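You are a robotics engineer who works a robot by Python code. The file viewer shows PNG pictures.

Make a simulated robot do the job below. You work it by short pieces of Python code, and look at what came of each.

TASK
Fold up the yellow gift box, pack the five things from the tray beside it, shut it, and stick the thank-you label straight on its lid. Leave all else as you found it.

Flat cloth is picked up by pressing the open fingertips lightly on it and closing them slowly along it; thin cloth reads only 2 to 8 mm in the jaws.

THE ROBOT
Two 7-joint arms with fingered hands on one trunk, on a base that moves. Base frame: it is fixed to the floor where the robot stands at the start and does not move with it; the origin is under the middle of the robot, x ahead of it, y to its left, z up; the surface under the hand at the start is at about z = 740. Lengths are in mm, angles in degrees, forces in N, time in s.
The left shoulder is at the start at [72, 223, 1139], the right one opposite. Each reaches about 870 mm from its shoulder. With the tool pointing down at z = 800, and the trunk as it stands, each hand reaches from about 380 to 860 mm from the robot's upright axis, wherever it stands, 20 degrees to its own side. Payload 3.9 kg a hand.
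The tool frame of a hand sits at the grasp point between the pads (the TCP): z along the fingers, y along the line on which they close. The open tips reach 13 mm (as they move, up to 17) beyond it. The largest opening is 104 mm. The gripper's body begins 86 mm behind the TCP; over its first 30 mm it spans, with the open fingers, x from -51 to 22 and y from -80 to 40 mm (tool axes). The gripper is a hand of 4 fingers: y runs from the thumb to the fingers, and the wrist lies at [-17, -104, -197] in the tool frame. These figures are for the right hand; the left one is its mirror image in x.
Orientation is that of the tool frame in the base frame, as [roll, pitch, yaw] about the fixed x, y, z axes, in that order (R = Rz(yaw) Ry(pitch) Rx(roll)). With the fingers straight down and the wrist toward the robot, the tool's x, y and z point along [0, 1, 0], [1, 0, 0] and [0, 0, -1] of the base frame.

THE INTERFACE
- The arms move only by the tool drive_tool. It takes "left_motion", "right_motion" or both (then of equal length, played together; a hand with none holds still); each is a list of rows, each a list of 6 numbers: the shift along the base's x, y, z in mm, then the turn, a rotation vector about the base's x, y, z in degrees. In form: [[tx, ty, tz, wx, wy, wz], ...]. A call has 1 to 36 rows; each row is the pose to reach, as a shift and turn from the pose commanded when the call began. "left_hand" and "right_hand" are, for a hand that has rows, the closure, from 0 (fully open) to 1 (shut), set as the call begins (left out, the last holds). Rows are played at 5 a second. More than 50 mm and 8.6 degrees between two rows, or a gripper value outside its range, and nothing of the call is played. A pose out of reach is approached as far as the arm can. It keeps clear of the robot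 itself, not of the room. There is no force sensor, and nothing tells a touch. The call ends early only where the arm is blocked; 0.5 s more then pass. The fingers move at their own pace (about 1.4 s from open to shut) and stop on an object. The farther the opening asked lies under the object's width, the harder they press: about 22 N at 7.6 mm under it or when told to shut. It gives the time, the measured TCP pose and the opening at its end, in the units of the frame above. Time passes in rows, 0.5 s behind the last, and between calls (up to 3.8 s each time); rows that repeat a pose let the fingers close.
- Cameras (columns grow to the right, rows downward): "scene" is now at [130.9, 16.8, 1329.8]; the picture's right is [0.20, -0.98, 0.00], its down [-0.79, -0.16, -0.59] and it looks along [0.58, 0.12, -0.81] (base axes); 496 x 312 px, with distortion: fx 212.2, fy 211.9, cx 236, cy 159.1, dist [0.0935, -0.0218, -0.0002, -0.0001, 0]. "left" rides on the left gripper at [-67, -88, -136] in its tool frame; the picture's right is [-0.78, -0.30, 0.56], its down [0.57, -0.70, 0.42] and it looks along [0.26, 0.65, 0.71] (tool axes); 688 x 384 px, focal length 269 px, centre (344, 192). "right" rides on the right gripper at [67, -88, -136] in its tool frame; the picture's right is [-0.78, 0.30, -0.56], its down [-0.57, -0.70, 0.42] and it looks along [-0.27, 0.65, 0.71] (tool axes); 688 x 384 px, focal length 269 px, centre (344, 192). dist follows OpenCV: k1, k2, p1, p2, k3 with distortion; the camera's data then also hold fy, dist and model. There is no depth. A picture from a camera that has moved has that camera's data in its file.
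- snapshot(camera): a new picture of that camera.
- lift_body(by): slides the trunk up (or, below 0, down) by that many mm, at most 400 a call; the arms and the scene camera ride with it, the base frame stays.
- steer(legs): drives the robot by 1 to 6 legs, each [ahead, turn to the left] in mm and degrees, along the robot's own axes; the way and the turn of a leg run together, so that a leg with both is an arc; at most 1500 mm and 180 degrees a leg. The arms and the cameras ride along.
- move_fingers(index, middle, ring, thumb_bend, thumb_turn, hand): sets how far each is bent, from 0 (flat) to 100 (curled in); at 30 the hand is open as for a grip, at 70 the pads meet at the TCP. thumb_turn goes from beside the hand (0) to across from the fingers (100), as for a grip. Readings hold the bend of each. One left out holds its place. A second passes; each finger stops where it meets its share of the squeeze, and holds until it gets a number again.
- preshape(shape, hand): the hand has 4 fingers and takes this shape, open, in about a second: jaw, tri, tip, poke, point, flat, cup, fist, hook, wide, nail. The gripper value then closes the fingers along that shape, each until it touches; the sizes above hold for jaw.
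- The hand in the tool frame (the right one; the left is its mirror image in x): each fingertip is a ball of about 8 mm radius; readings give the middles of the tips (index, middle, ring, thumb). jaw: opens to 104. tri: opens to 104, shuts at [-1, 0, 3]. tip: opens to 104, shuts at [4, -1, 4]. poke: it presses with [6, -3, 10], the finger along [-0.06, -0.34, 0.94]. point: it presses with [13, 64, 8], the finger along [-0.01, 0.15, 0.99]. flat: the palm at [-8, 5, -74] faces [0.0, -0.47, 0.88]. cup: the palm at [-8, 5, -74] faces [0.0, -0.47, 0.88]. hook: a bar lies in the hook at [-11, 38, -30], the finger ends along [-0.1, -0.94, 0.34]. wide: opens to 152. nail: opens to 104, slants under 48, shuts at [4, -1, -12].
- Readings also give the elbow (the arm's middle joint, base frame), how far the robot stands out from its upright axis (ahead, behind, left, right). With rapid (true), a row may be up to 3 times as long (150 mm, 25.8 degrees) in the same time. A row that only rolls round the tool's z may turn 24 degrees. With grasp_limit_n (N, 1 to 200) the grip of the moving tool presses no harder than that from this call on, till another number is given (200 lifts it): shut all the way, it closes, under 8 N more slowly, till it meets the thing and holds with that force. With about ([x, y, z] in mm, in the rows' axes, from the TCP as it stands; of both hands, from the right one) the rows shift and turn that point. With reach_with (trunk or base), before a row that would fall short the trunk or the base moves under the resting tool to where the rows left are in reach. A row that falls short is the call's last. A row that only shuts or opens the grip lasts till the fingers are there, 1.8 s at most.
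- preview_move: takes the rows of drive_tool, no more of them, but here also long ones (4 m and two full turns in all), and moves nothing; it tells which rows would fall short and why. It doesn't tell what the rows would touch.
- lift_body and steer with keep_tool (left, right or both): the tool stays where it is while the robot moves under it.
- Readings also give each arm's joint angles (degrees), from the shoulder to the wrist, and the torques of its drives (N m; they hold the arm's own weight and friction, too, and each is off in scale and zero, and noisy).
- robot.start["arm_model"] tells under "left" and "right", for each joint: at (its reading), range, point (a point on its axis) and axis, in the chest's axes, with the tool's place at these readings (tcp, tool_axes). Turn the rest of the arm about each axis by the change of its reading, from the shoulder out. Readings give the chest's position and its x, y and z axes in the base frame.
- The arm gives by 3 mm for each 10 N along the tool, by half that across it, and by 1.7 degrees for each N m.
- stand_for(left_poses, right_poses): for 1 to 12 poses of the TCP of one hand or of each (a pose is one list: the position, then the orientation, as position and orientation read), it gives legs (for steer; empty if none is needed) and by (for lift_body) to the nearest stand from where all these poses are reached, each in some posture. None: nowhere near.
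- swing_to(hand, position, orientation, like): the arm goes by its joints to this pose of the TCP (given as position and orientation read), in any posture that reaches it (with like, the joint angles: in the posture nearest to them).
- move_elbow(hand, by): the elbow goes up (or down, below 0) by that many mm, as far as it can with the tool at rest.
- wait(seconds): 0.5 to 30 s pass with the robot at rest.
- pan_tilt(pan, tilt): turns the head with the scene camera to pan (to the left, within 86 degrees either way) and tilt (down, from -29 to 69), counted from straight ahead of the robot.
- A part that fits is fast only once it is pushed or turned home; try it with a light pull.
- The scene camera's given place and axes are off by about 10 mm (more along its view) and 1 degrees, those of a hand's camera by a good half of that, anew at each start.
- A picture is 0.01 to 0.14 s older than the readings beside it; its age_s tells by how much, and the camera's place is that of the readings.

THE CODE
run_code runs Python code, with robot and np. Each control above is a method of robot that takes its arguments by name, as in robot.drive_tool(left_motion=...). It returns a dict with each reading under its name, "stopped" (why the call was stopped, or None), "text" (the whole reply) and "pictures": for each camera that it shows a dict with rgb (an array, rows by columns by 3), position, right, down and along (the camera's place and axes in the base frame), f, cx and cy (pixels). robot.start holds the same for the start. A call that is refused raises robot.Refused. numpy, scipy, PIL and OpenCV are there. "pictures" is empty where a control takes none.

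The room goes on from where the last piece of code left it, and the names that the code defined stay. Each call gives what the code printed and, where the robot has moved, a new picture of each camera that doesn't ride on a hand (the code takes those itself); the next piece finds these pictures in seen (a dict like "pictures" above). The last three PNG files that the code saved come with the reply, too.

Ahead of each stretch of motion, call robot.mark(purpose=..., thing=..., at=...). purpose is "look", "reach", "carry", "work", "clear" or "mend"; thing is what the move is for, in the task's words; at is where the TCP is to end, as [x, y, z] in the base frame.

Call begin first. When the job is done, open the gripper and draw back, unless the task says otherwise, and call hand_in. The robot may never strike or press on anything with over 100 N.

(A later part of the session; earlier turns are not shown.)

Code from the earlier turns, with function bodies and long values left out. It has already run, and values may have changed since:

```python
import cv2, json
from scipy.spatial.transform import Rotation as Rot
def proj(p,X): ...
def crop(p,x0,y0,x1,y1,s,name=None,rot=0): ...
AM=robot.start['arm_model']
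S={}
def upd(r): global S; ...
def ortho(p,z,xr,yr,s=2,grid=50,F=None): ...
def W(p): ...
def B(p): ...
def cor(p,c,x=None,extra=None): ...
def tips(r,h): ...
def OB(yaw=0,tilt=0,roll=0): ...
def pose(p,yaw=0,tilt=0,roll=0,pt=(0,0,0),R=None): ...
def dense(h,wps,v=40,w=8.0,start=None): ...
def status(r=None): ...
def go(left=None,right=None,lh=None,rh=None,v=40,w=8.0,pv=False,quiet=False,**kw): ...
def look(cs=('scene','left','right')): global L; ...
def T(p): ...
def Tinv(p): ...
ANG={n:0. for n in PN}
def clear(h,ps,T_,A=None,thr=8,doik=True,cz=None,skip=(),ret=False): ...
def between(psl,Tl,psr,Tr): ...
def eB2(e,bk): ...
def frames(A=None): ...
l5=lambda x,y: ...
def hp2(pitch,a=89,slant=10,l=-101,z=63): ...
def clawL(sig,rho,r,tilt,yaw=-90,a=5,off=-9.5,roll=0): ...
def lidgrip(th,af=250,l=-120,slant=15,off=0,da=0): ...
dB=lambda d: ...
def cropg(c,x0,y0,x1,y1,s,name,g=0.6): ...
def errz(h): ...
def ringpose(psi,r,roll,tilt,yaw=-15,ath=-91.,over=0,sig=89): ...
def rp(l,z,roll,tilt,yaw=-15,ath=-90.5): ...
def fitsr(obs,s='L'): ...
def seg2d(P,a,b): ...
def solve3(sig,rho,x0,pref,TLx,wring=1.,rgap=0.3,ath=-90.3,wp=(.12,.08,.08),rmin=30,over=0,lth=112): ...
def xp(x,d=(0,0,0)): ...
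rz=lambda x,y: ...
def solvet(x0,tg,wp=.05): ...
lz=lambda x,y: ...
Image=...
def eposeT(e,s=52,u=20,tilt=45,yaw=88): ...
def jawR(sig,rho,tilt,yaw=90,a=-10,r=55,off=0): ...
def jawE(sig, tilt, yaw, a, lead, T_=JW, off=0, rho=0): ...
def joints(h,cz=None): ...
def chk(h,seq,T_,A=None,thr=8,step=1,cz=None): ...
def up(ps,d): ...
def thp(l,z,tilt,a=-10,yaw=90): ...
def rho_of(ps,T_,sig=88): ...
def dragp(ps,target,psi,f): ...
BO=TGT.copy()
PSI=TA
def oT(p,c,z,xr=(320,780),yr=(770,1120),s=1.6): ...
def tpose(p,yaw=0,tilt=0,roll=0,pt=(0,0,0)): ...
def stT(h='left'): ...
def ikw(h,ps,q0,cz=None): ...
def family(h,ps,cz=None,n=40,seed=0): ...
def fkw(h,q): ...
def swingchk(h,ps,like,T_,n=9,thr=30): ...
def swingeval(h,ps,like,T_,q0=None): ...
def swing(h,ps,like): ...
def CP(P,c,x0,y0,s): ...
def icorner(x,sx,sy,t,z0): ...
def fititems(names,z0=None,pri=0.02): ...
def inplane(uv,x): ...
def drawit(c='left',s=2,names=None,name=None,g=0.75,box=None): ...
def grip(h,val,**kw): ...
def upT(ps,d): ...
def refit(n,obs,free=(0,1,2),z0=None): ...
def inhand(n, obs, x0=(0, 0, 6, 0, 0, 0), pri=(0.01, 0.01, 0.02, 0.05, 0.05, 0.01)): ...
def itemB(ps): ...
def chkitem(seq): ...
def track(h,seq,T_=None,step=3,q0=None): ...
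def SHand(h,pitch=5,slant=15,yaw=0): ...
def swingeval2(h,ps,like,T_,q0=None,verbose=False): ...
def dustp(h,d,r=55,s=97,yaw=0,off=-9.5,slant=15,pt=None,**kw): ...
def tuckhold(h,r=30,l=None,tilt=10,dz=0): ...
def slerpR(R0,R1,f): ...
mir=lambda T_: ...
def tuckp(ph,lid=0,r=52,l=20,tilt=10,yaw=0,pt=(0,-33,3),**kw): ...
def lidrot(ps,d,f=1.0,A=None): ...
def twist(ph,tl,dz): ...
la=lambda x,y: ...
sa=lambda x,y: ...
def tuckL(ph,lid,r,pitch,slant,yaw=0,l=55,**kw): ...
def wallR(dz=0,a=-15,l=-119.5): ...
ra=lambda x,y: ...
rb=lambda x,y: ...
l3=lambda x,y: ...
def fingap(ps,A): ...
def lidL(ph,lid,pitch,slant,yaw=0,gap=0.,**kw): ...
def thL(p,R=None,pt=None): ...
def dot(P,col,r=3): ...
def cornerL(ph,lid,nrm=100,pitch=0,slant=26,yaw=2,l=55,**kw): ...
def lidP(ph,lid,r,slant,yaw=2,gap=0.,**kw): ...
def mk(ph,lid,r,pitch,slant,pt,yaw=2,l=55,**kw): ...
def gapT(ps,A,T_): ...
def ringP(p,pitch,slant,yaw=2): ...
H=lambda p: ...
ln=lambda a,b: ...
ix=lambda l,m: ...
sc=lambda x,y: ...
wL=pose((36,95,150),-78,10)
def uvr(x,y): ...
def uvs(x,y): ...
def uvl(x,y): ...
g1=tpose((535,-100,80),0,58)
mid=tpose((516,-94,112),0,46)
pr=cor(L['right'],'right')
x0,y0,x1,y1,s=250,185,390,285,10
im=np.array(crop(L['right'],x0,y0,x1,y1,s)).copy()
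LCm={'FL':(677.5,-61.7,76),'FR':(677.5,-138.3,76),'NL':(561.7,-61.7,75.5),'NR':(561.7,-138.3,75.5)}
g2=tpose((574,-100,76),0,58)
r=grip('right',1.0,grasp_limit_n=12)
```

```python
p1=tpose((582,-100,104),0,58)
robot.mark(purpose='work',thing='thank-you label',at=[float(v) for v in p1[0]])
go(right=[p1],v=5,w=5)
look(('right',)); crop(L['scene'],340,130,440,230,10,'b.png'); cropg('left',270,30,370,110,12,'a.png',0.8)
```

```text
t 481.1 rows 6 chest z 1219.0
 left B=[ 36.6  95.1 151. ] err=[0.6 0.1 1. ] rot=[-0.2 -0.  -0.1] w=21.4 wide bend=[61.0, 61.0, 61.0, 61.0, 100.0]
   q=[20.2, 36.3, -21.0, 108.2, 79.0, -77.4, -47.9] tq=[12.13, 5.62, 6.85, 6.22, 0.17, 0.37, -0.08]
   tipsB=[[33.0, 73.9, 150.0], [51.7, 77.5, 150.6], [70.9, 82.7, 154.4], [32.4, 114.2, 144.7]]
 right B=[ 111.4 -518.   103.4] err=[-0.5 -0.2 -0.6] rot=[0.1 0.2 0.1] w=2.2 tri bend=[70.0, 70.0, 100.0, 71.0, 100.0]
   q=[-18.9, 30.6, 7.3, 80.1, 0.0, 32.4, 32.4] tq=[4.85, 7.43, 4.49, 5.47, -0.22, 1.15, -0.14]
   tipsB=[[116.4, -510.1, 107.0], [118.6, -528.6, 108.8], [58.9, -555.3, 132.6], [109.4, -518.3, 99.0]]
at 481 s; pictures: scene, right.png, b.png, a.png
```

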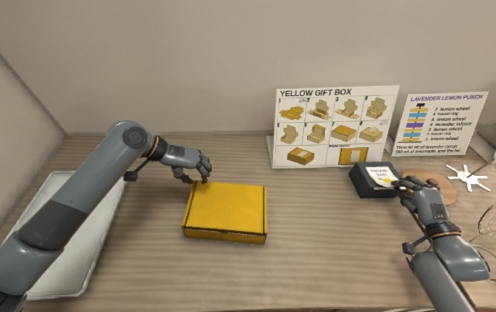

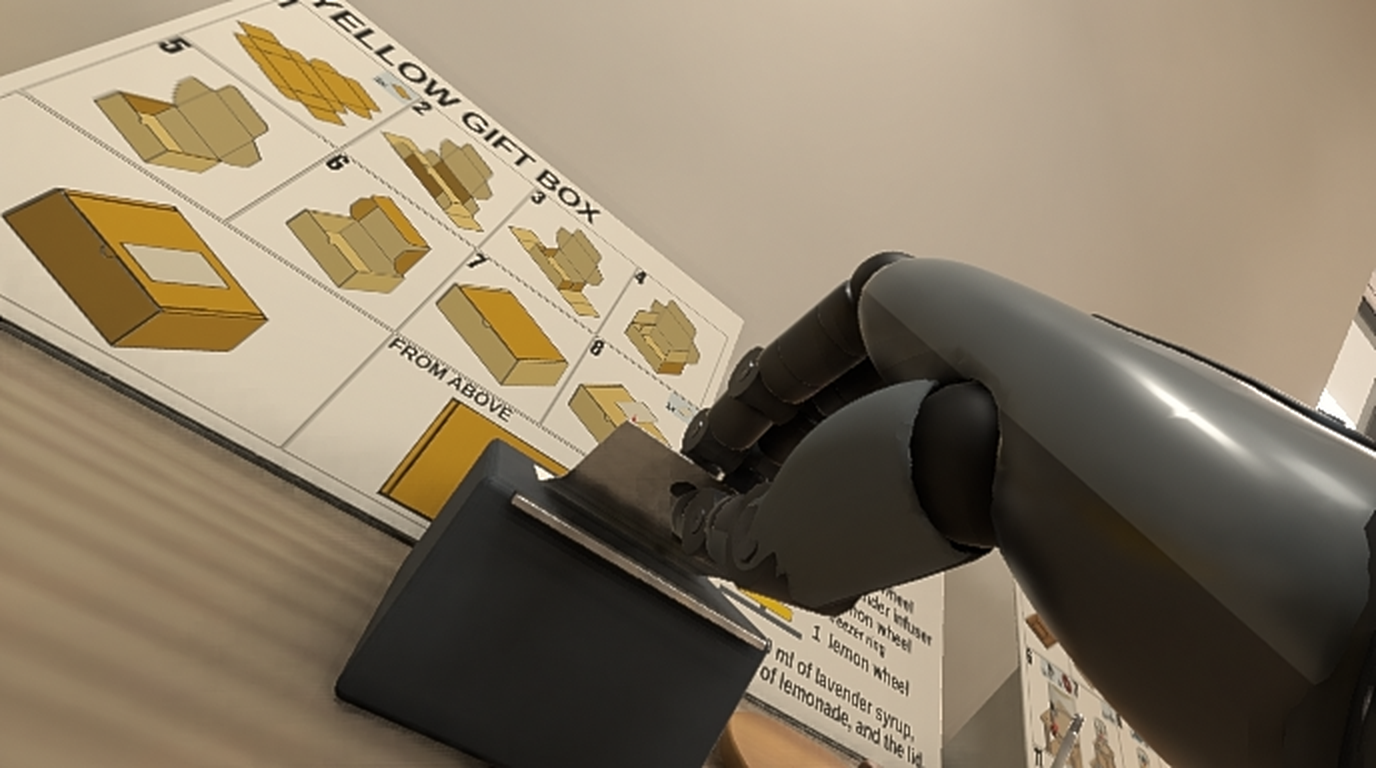

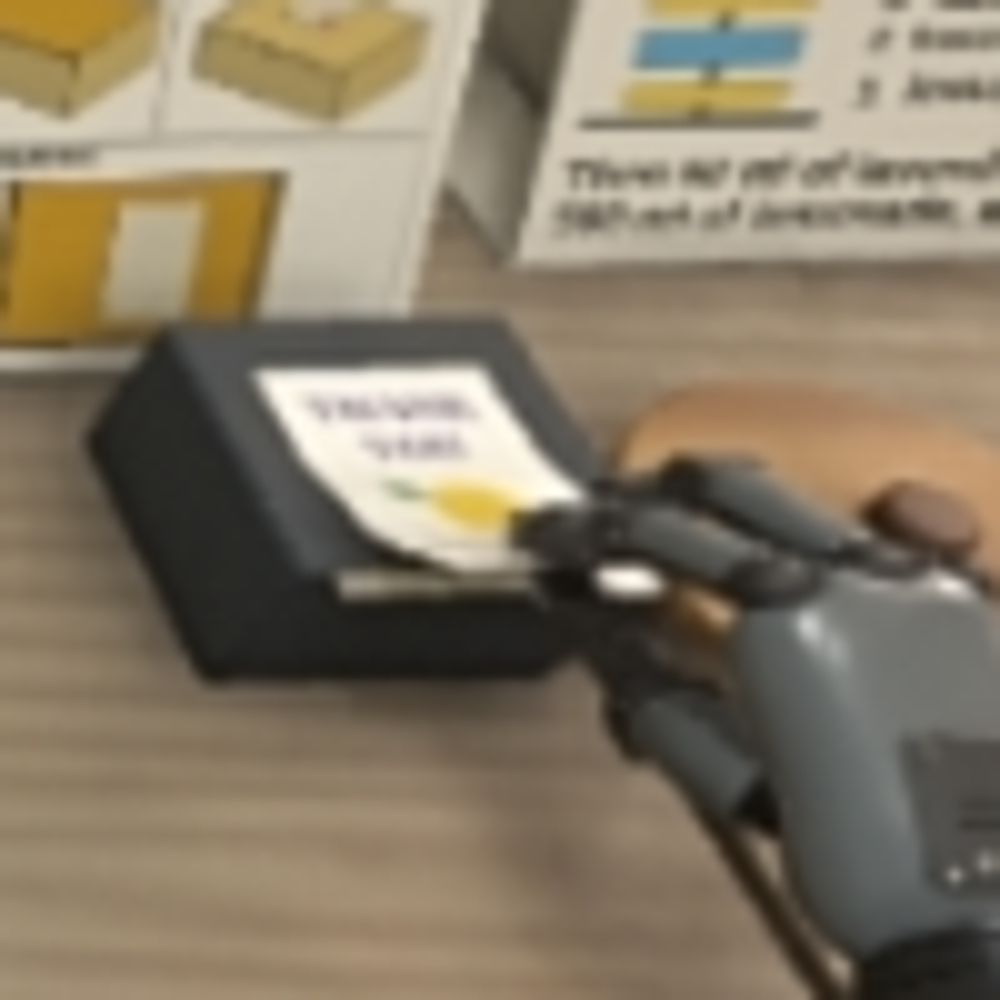

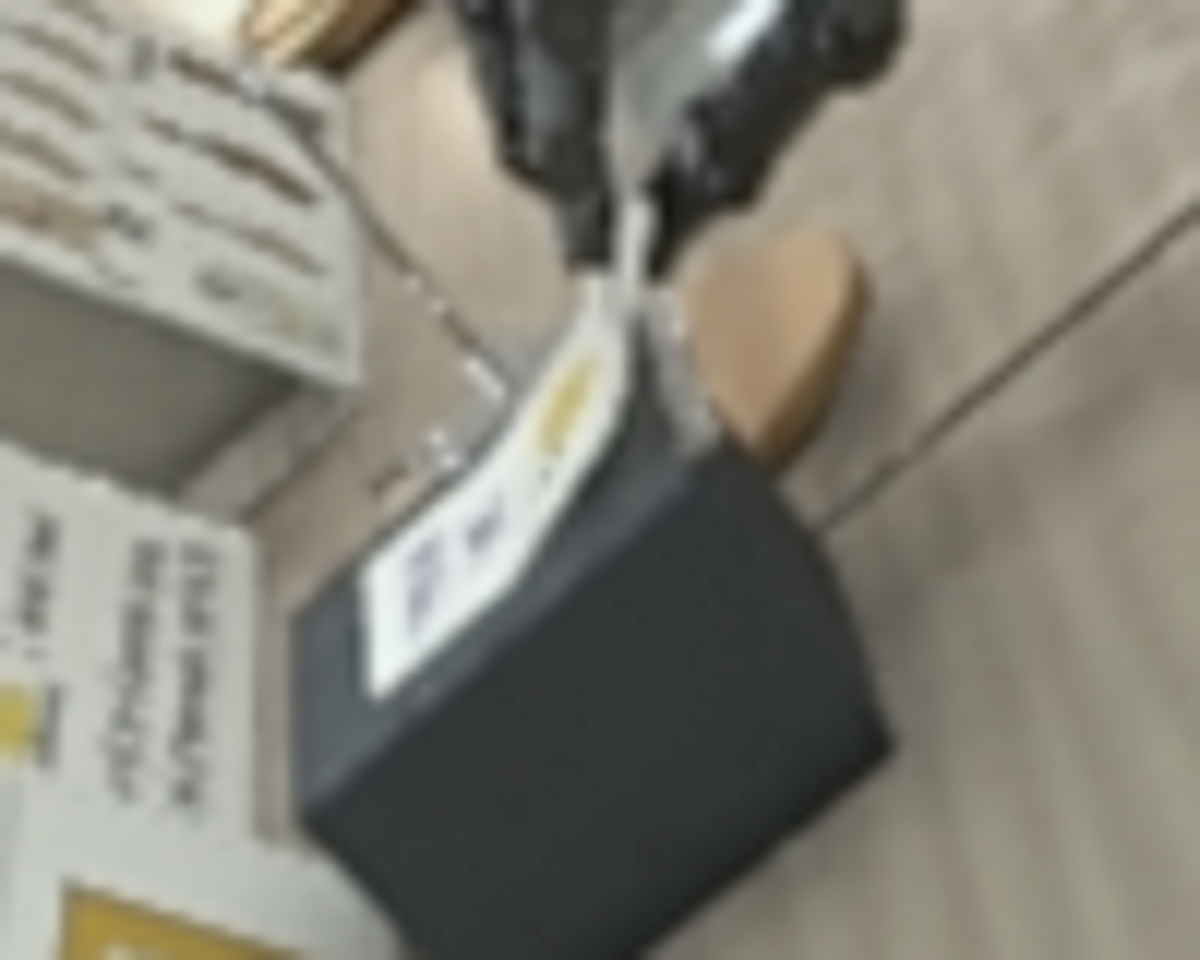

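```python
p2=tpose((594,-100,138),0,58); p3=tpose((588,-98,178),0,60)
robot.mark(purpose='work',thing='thank-you label',at=[float(v) for v in p3[0]])
go(right=[(p2[0],p2[1],6),(p3[0],p3[1],8)],v=8,w=5)
look(('right',)); crop(L['scene'],340,120,450,230,9,'b.png'); cropg('left',260,10,370,110,10,'a.png',0.8)
```

```text
t 484.1 rows 13 chest z 1219.0
 left B=[ 36.6  94.9 151. ] err=[ 0.6 -0.1  1. ] rot=[-0.2 -0.  -0.1] w=21.4 wide bend=[61.0, 61.0, 61.0, 61.0, 100.0]
   q=[20.2, 36.3, -21.0, 108.2, 79.0, -77.4, -47.9] tq=[12.13, 5.65, 7.1, 6.43, 0.18, 0.4, -0.09]
   tipsB=[[32.9, 73.8, 150.0], [51.6, 77.4, 150.6], [70.9, 82.5, 154.4], [32.3, 114.1, 144.7]]
 right B=[ 116.3 -515.2  177.6] err=[-1.3 -0.2 -0.4] rot=[ 0.  -0.   0.2] w=1.9 tri bend=[70.0, 70.0, 100.0, 71.0, 100.0]
   q=[-22.5, 32.7, 11.1, 92.3, -0.5, 25.1, 36.3] tq=[4.19, 7.35, 5.17, 5.98, -0.27, 1.09, -0.14]
   tipsB=[[121.2, -507.3, 181.4], [123.3, -525.8, 183.3], [63.2, -552.4, 205.5], [114.4, -515.5, 173.1]]
at 484 s; pictures: scene, right.png, b.png, a.png
```

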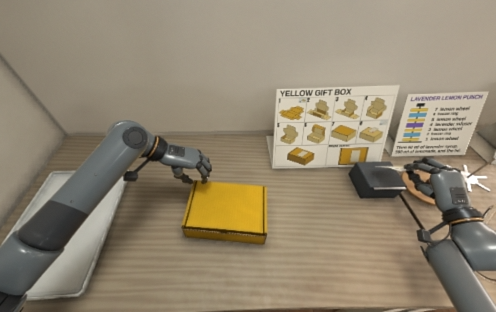

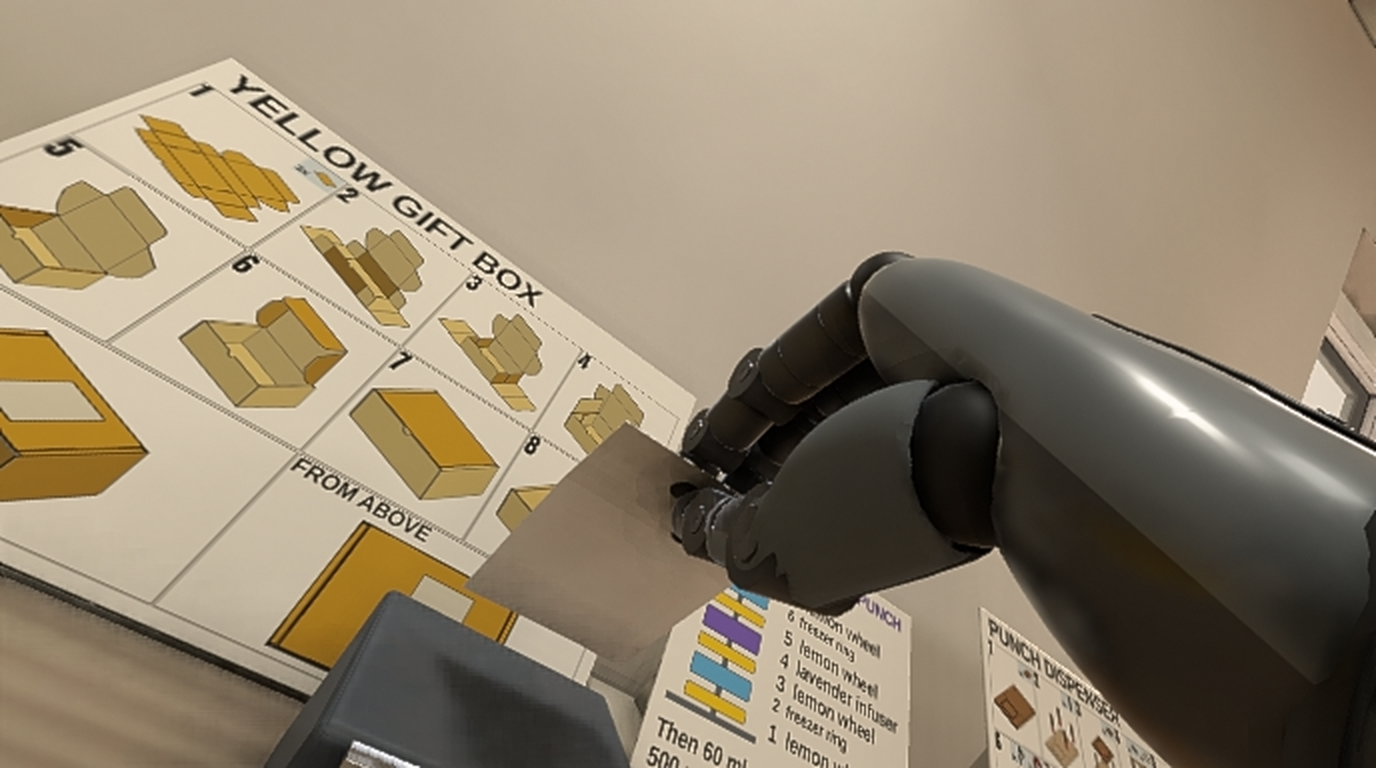

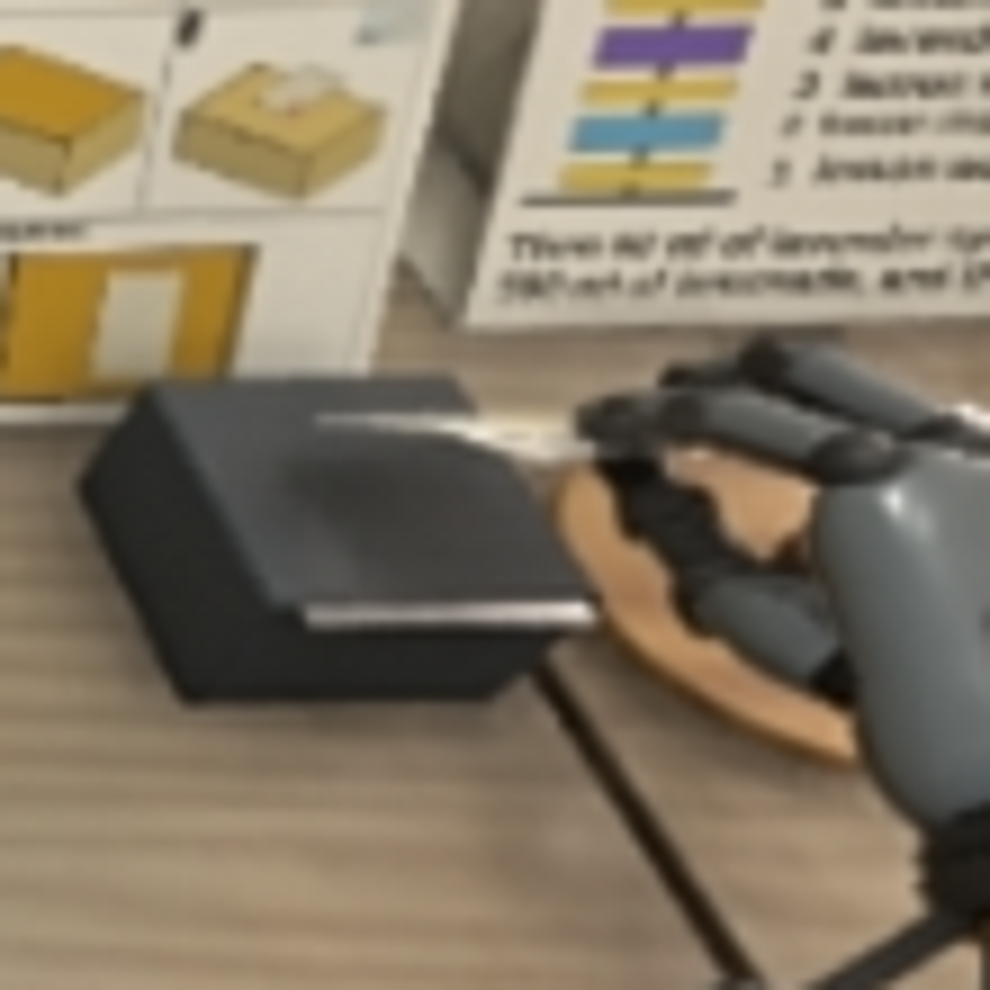

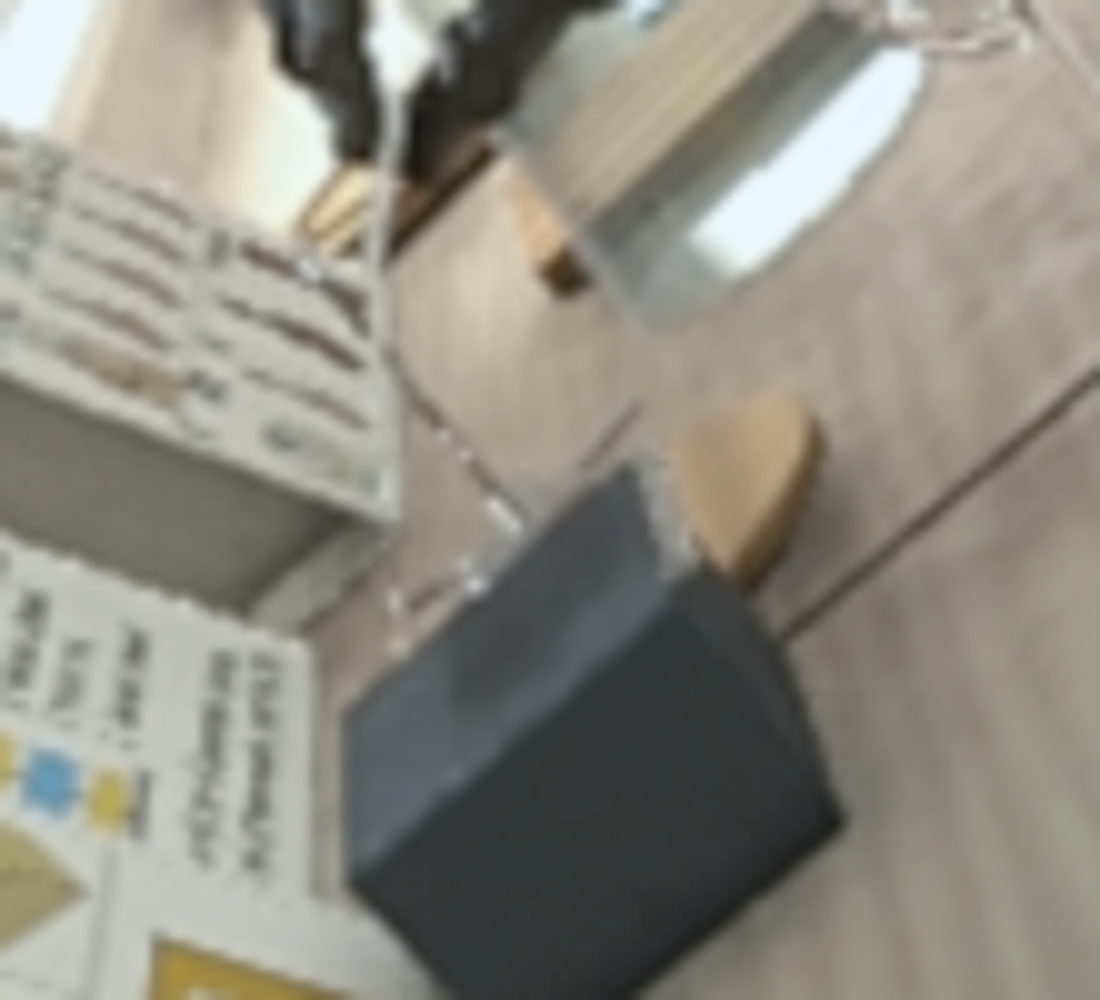

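```python
Llab={c:L[c] for c in L}; Slab=dict(S)
im=np.array(crop(L['right'],220,195,380,350,8)).astype(float)/255
im=np.clip((im-0.15)/0.6,0,1)**0.9
Image.fromarray((255*im).astype(np.uint8)).save('a.png')
print({k:S[k] for k in S if k.startswith('right')})
```

```text
{'right_position': [564.1, -188.6, 916.6], 'right_orientation': [120.0, 0.0, 81.2], 'right_width': 1.9, 'right_shape': 'tri', 'right_bend': [70.0, 70.0, 100.0, 71.0, 100.0], 'right_fingertips': [[7.2, 6.2, 3.2], [-11.4, 7.7, 2.0], [-30.0, -4.6, -63.7], [0.0, -4.8, 0.6]], 'right_joint angles': [-22.5, 32.7, 11.1, 92.3, -0.5, 25.1, 36.3], 'right_joint torques': [4.19, 7.35, 5.17, 5.98, -0.27, 1.09, -0.14], 'right_elbow': [62.6, 26.1, 990.9], "right joints allow a turn about the tool's z of": [60.0, -250.0]}
at 484 s; pictures: a.png
```

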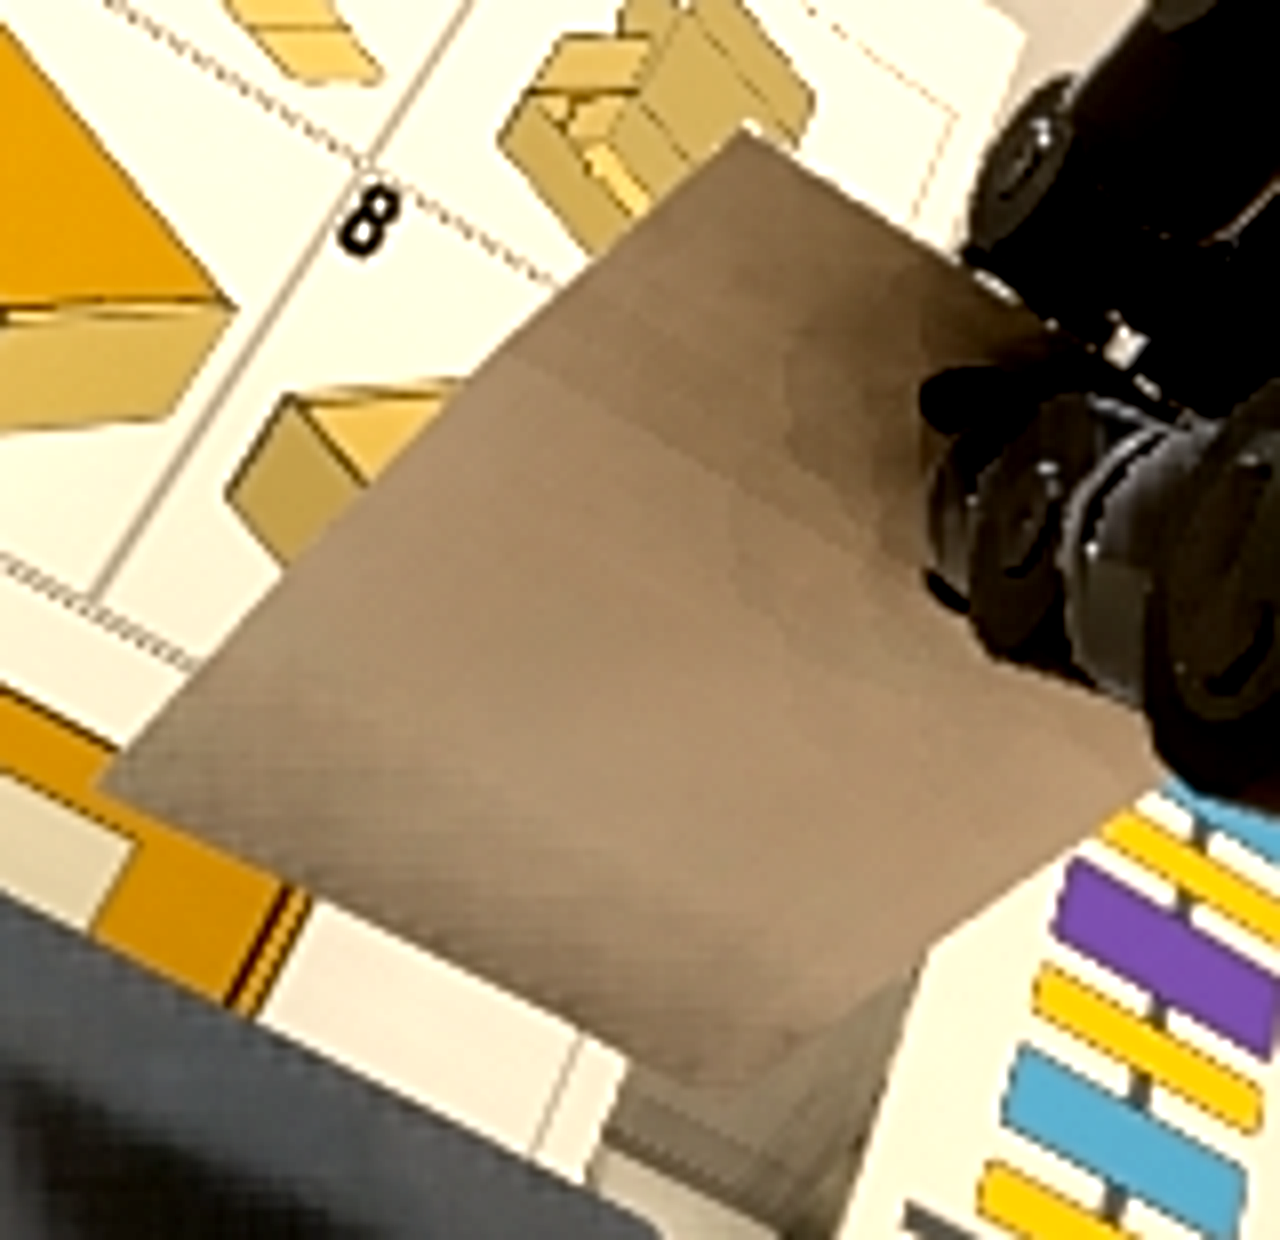

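```python
from scipy.optimize import least_squares
def labpts(x,s,u):
    # x: p(3) near-edge centre in tool frame, rotvec(3) deg, delta deg, L1 ; label axes: e_u=tool x, e_s=tool z, n=tool y
    R=Rot.from_rotvec(np.radians(x[3:6])).as_matrix(); d=np.radians(x[6]); L1=x[7]
    s=np.atleast_1d(s).astype(float); u=np.broadcast_to(u,s.shape)
    s2=np.maximum(s-L1,0); s1=np.minimum(s,L1)
    P=np.stack([u,-s2*np.sin(d),s1+s2*np.cos(d)],1)
    return P@R.T+x[:3]
def toolR(Sx,h): return Rot.from_euler('xyz',Sx[h+'_orientation'],degrees=True).as_matrix()
def fitlab(Sx,pts,lines,x0,wp=None):
    Rt=toolR(Sx,'right'); pt=np.array(Sx['right_position'])
    def f(x):
        r=[]
        for cam,uv,(s,u),wgt in pts:
            s=x[7] if s=='h' else s
            r+=list(wgt*(proj(cam,labpts(x,s,u)@Rt.T+pt)[0]-uv))
        for cam,uv,(a,b),wgt in lines:
            A=[proj(cam,labpts(x,x[7] if q[0]=='h' else q[0],q[1])@Rt.T+pt)[0] for q in (a,b)]
            d=A[1]-A[0]; d/=np.linalg.norm(d); r.append(wgt*(d[0]*(uv[1]-A[0][1])-d[1]*(uv[0]-A[0][0])))
        R=Rot.from_rotvec(np.radians(x[3:6])).as_matrix()
        r.append(((np.array([0,1,2.])-x[:3])@R[:,1])/1.5)
        r.append((x[7]-38)/8)
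        return np.array(r)
    o=least_squares(f,x0); return o.x,o.fun
cr=cor(Llab['right'],'right'); cs_=cor(Llab['scene'],'scene'); cl=cor(Llab['left'],'left')
u8=lambda x,y:np.array([220+x/8,195+y/8])
pts=[(cr,u8(745,128),(0,38),2),(cr,u8(497,350),('h',38),1),(cr,u8(93,790),(116,38),2),(cr,u8(725,1100),(116,-38),1),
     (cs_,np.array([340+315/9,120+418/9]),(116,38),0.7)]
lines=[(cr,u8(960,255),((0,38),(0,-38)),2),(cr,u8(1160,785),(('h',-38),(116,-38)),2),(cr,u8(935,945),(('h',-38),(116,-38)),2),(cr,u8(625,1052),((116,38),(116,-38)),2),(cr,u8(310,895),((116,38),(116,-38)),2),(cr,u8(800,515),(('h',38),('h',-38)),0.5)]
XL,res=fitlab(Slab,pts,lines,np.array([0,2,-12,15,0,0,5,38.]))
print(XL.round(1),res.round(1))
Rt=toolR(Slab,'right'); pt=np.array(Slab['right_position'])
for nm,(s,u) in dict(NL=(0,38),NR=(0,-38),HL=(XL[7],38),HR=(XL[7],-38),FL=(116,38),FR=(116,-38)).items():
    q=labpts(XL,s,u)[0]; print(nm,q.round(1),(T(q@Rt.T+pt)-[0,0,739]).round(1))
```

```text
[ -0.2   2.8 -10.1   6.9  -0.1  -1.8  13.1  39.5] [ 0.7 -1.1  0.  -0.3 -0.2  0.2  0.3 -0.2 -2.6  0.2 -1.4 -0.2  0.6  0.7
 -0.3 -0.5 -0.2  0.2]
NL [ 37.8   1.6 -10.1] [578.6 -60.2 184. ]
NR [-38.1   4.  -10.1] [ 580.  -136.2  186.1]
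HL [37.7 -3.1 29.1] [610.2 -60.3 160.3]
HR [-38.3  -0.7  29.1] [ 611.6 -136.3  162.4]
FL [ 36.8 -29.2 101. ] [659.4 -61.  101.8]
FR [-39.2 -26.8 101. ] [ 660.8 -136.9  103.9]
at 484 s; pictures: none, as the robot has not moved
```

```python
print(BO,PSI)
def oB(c,z=82.5,s=4,ar=(-110,110),lr=(-140,140),Lx=None,g=0.8):
    Lx=L if Lx is None else Lx
    im=ortho(cor(Lx[c],c),z,ar,lr,s,0,F=W).astype(float)/255
    im=(255*im**g).astype(np.uint8).copy()
    def px(a,l): return (int(round((lr[1]-l)*s)),int(round((ar[1]-a)*s)))
    for a in range(-100,101,20):
        if ar[0]<a<ar[1]: cv2.putText(im,str(a),(2,px(a,0)[1]+4),0,0.45,(255,0,0),1)
        for l in range(-120,121,20): cv2.drawMarker(im,px(a,l),(0,0,255),cv2.MARKER_CROSS,7,1)
    for l in range(-120,121,20): cv2.putText(im,str(l),(px(0,l)[0]-12,12),0,0.45,(255,0,0),1)
    return im
Image.fromarray(oB('left')).save('a.png'); Image.fromarray(oB('scene')).save('b.png')
```

```text
[596.19944744 338.62746294 739.        ] -16.20500379209554
at 484 s; pictures: a.png, b.png
```

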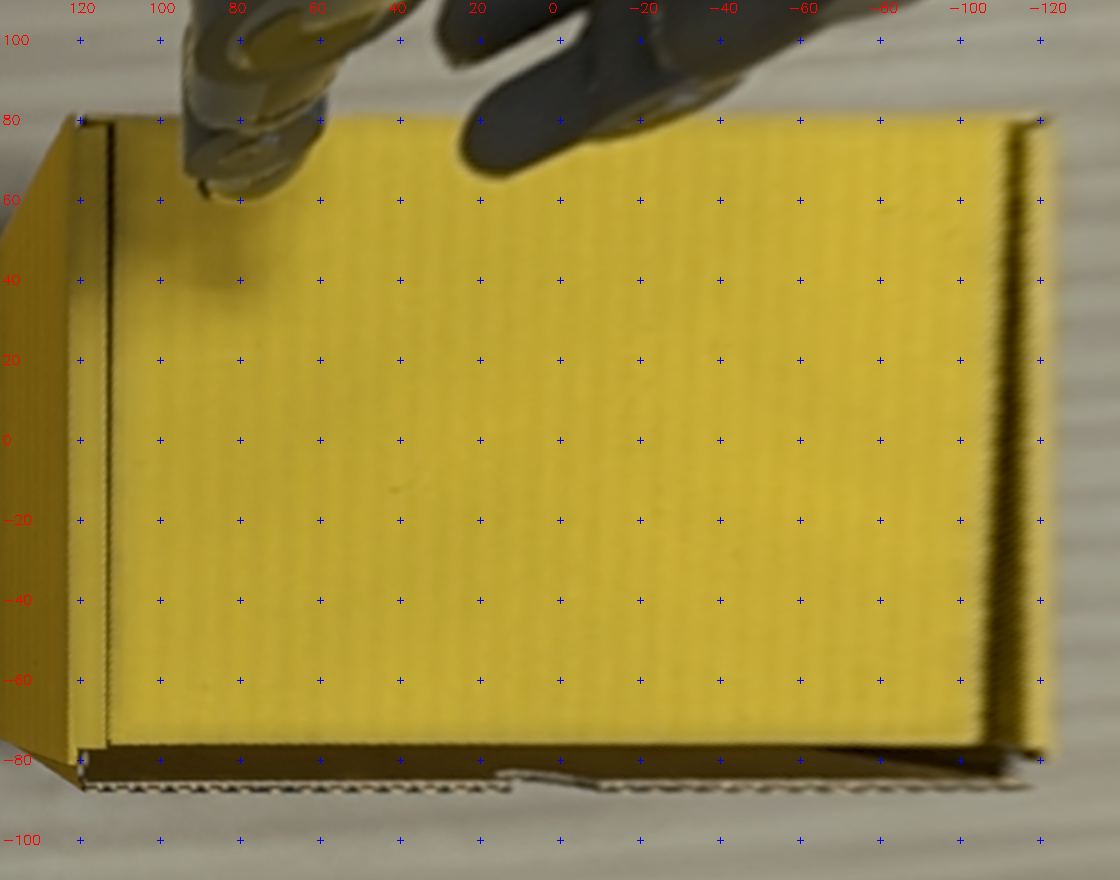

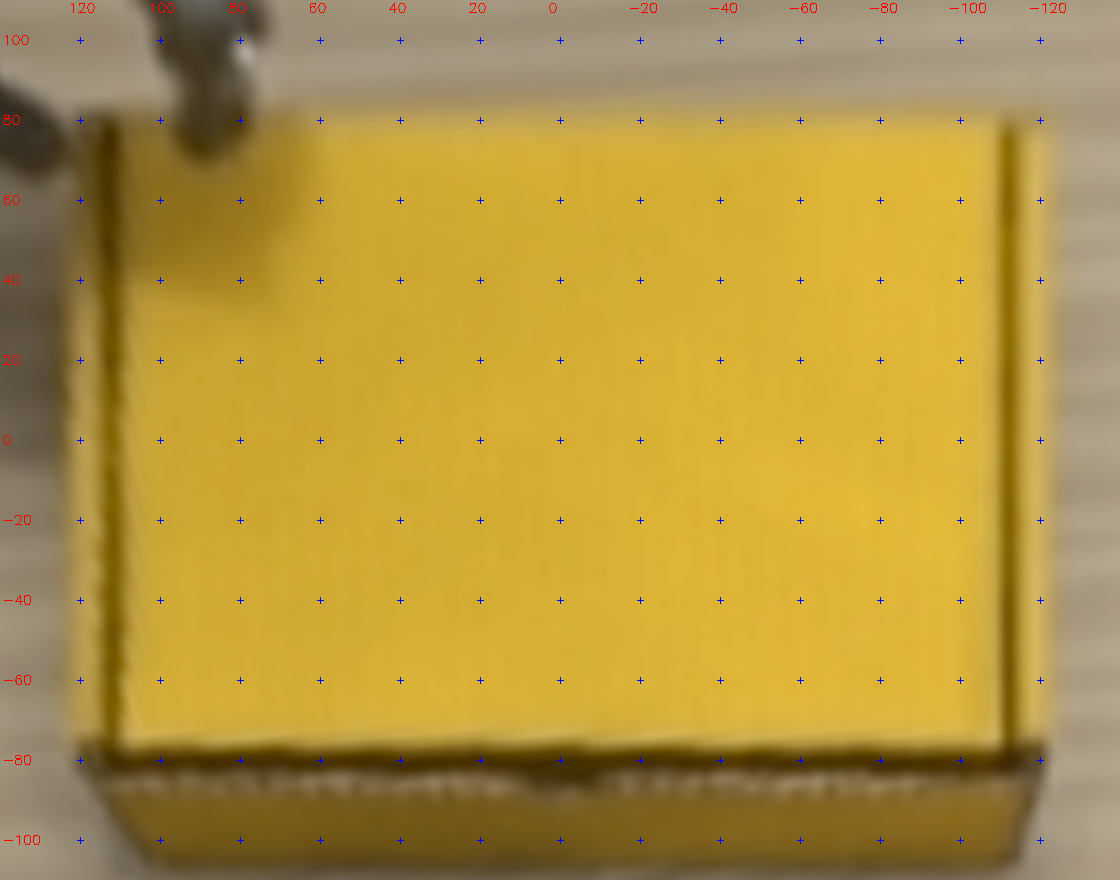

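```python
Rrel=Rot.from_rotvec(np.radians(XL[3:6])).as_matrix()
def labpose(aN,lN,zN,th,yaw=0):
    # near-edge centre of label at (aN,lN,zN), first segment sloping down by th
    Rl=OB(yaw,90-th,0); R=Rl@Rrel.T
    return (W((aN,lN,zN))-R@XL[:3],R)
def fromfar(aF,zF,th1,th2,th3,lN=-21,yaw=0):
    Ls=116/3; a=aF-Ls*sum(np.cos(np.radians(t)) for t in(th1,th2,th3)); z=zF+Ls*sum(np.sin(np.radians(t)) for t in(th1,th2,th3))
    return labpose(a,lN,z,th1,yaw)
hov=fromfar(60,82.5+18,37,49,51); lay=fromfar(60,82.5,40,0,0)
print(B(hov[0]).round(1),B(lay[0]).round(1),T(hov[0]).round(),T(lay[0]).round())
m1=tpose((565,0,200),0,60); m2=(upT(hov,(0,-120,25))[0],hov[1])
seq=dense('right',[m1,m2,hov],45,8)
q=track('right',seq,step=1)
seq2=[(hov[0]+(lay[0]-hov[0])*t,lay[1]) for t in (0.33,0.66,1)]
q=track('right',seq2,step=1,q0=q)
print(AM['right']['range'])
go(right=[m1,m2,hov,lay],v=45,pv=True)
```

```text
[-13.2 -20.7 175.5] [-40.  -20.7  99.5] [520. 409. 915.] [494. 412. 838.]
0 [580. -65. 185.] [-25.  28.  11. 100.  -3.  21.  35.] e 0 elbow [ 42.  53. 244.] 
1 [573. -33. 193.] [-28.  25.  10. 106.  -5.  18.  33.] e 0 elbow [ 28.  73. 240.] 
2 [565.   0. 200.] [-30.  21.   8. 112.  -8.  15.  32.] e 0 elbow [ 15.  93. 237.] 
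3 [559.  41. 200.] [-32.  13.   4. 117. -11.  12.  28.] e 0 elbow [  5. 131. 229.] 
4 [552.  83. 200.] [-34.   6.  -0. 121. -16.  10.  24.] e 0 elbow [ -2. 172. 227.] 
5 [546. 124. 200.] [-37.  -2.  -6. 123. -20.   9.  19.] e 0 elbow [ -9. 216. 231.] 
6 [539. 165. 200.] [-41. -10. -12. 124. -24.  10.  14.] e 0 elbow [-14. 261. 243.] 
7 [533. 206. 200.] [-46. -18. -19. 124. -28.  13.   8.] e 0 elbow [-18. 305. 262.] 
8 [527. 248. 200.] [-51. -20. -30. 126. -13.  12. -15.] e 0 elbow [-29. 324. 281.] 
9 [520. 289. 201.] [-55. -20. -38. 128.   6.  14. -38.] e 0 elbow [-39. 331. 294.] 
10 [520. 329. 192.] [-55. -20. -43. 125.  15.  17. -51.] e 0 elbow [-38. 333. 295.] 
11 [520. 369. 184.] [-53. -20. -46. 120.  22.  22. -60.] e 0 elbow [-34. 333. 291.] 
12 [520. 409. 176.] [-50. -20. -49. 115.  28.  27. -67.] e 0 elbow [-25. 331. 283.] 
0 [511. 410. 150.] [-51. -20. -48. 114.  29.  27. -67.] e 0 elbow [-28. 332. 285.] 
1 [503. 411. 125.] [-49. -18. -46. 110.  30.  31. -65.] e 0 elbow [-26. 319. 276.] 
2 [494. 412.  99.] [-46. -16. -45. 105.  30.  35. -62.] e 0 elbow [-23. 308. 267.] 
[[-66.0, 170.0], [-23.0, 147.0], [-147.0, 147.0], [2.0, 144.0], [-164.0, 164.0], [-115.0, 115.0], [-172.0, 172.0]]
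15 rows: every row is in reach
right fingertips at the last pose, as now bent (base frame): [[561.0, 334.0, 842.0], [554.0, 317.0, 844.0], [489.0, 317.0, 869.0], [550.0, 331.0, 834.0]]
at 484 s; pictures: scene
```

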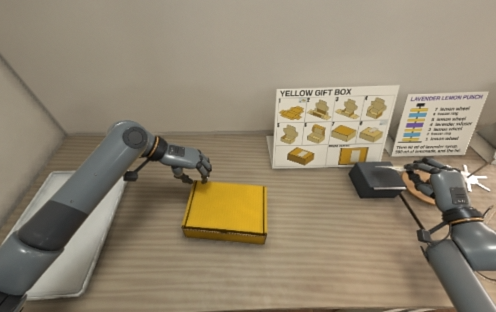

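```python
print(ANG)
Tr=S['right_fingertips']; Tl=S['left_fingertips']; print(Tl)
for th in (37,42,47,52):
    ly=fromfar(60,82.5,th,0,0); print(th,B(ly[0]).round(1),clear('right',ly,Tr,doik=False,thr=15),(B(np.array(Tr)@ly[1].T+ly[0])).round(0).tolist())
lay=fromfar(60,82.5,45,0,0)
back=up(lay,(-35,0,8)); away=up(lay,(-45,-130,70))
go(right=[m1,m2,hov,lay,back,away],v=45,pv=True)
pL=pose((32,-21,92),-85,3)
print(between(pL,Tl,lay,Tr),between(wL,Tl,hov,Tr),(B(np.array(Tl)@pL[1].T+pL[0])).round(1).tolist())
go(left=[up(pL,(0,0,30)),pL,up(pL,(-75,0,0))],pv=True)
```

```text
{'floor': 0.0, 'front': 84.91177584923501, 'back': 90.0, 'lid': 90.0, 'tuck': 88.0, 'efL': 90.0, 'ebL': 90.0, 'sideL': 90.0, 'brL': 90.0, 'roL': 90.0, 'dustL': 93.40311517067897, 'efR': 90.0, 'ebR': 90.0, 'sideR': 90, 'brR': 90.0, 'roR': 90.0, 'dustR': 93.92291213749326, 'da': 0.0, 'dl': 0.0, 'dpsi': 0.0, 'droll': 0.0, 'dz': 0.0}
[[-7.9, 19.5, 4.5], [11.1, 19.9, 4.0], [31.0, 19.5, 0.1], [-0.2, -20.4, 2.7]]
37 [-40.9 -20.7  98.3] front+thumbP:-1 front-thumbB:-0 lid-thumbP:-3 lid-thumbT:-3 tuck+thumbP:-2 tuck+thumbT:2 [[-35.0, -14.0, 102.0], [-35.0, -32.0, 104.0], [-99.0, -51.0, 125.0], [-43.0, -21.0, 94.0]]
42 [-39.4 -20.7 100.3] front+thumbP:5 front-thumbB:5 lid-thumbP:1 lid-thumbT:1 tuck+thumbP:3 tuck+thumbT:5 [[-33.0, -14.0, 104.0], [-34.0, -32.0, 105.0], [-95.0, -51.0, 132.0], [-42.0, -21.0, 96.0]]
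47 [-37.8 -20.7 102.1] front+thumbP:11 front-thumbB:11 lid-thumbP:5 lid-thumbT:5 tuck+thumbP:8 tuck+thumbT:9 [[-31.0, -14.0, 105.0], [-31.0, -32.0, 106.0], [-90.0, -51.0, 139.0], [-40.0, -21.0, 98.0]]
52 [-36.  -20.7 103.8] lid-thumbP:9 lid-thumbT:9 tuck+thumbP:13 tuck+thumbT:13 [[-29.0, -14.0, 106.0], [-29.0, -32.0, 108.0], [-85.0, -51.0, 145.0], [-39.0, -21.0, 100.0]]
20 rows: right hand would fall short: row 20 (row 20: the arm would meet the robot's body; short by 6.0 mm and 0.0 degrees; another posture of the arm reaches the last pose; with reach_with the robot looks for a place from which the rows are in reach)
right fingertips at the last pose, as now bent (base frame): [[483.0, 222.0, 914.0], [477.0, 205.0, 915.0], [414.0, 204.0, 945.0], [472.0, 218.0, 906.0]]
hands ringT/middleT:23 hands ringM/indexT:68 [[25.8, -41.3, 88.5], [44.8, -40.0, 89.0], [64.6, -37.7, 92.9], [30.0, -0.9, 88.2]]
6 rows: every row is in reach
left fingertips at the last pose, as now bent (base frame): [[538.0, 313.0, 828.0], [556.0, 310.0, 828.0], [576.0, 306.0, 832.0], [553.0, 350.0, 827.0]]
at 484 s; pictures: scene
```

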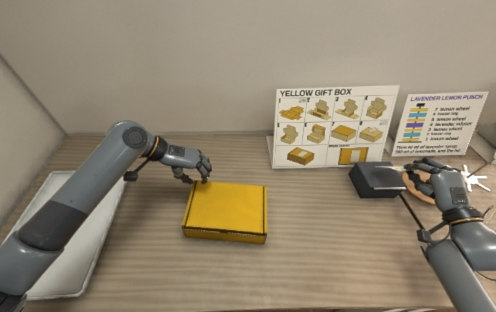

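```python
hov=fromfar(60,82.5+15,40,52,54)
m1=tpose((572,-10,196),0,59); m2=(upT(hov,(8,-110,20))[0],hov[1])
lay=fromfar(60,83,46,0,0); back=up(lay,(-26,0,10)); aw1=up(lay,(-22,-50,55)); aw2=up(lay,(15,-200,90))
go(right=[m1,m2,hov,lay,back,aw1,aw2],v=45,pv=True)
robot.mark(purpose='carry',thing='thank-you label',at=[float(v) for v in lay[0]])
go(right=[(m1[0],m1[1],25),(m2[0],m2[1],42),(hov[0],hov[1],24)],v=40,w=6)
look(('right','left','scene'))
```

```text
22 rows: right hand would fall short: row 21, 22 (row 21: joint 4, 6 at its end (1 is at the shoulder); short by 21.0 mm and 0.0 degrees; another posture of the arm reaches the last pose; with reach_with the robot looks for a place from which the rows are in reach)
right fingertips at the last pose, as now bent (base frame): [[521.0, 138.0, 934.0], [515.0, 121.0, 936.0], [453.0, 119.0, 967.0], [510.0, 134.0, 927.0]]
t 490.1 rows 17 chest z 1218.2
 left B=[ 36.4  94.9 150.8] err=[ 0.4 -0.1  0.8] rot=[-0.2 -0.  -0.1] w=21.4 wide bend=[61.0, 61.0, 61.0, 61.0, 100.0]
   q=[20.2, 36.4, -20.9, 108.3, 79.0, -77.5, -47.8] tq=[12.29, 5.46, 6.87, 6.37, 0.18, 0.38, -0.05]
   tipsB=[[32.8, 73.7, 149.8], [51.4, 77.3, 150.4], [70.7, 82.5, 154.2], [32.1, 114.0, 144.5]]
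 right B=[ -9.6 -21.1 174.5] err=[-0.4 -0.4 -1.7] rot=[-0.2 -0.1  0.3] w=2.7 tri bend=[71.0, 70.0, 100.0, 69.0, 100.0]
   q=[-12.2, 16.4, -55.6, 124.8, 92.9, 61.7, -103.0] tq=[4.1, -4.55, -0.33, 7.77, -0.93, -0.17, -0.07]
   tipsB=[[-3.5, -14.5, 178.2], [-3.8, -32.7, 179.6], [-65.8, -51.2, 204.7], [-12.3, -20.4, 169.2]]
at 490 s; pictures: scene, right.png, left.png, scene.png
```

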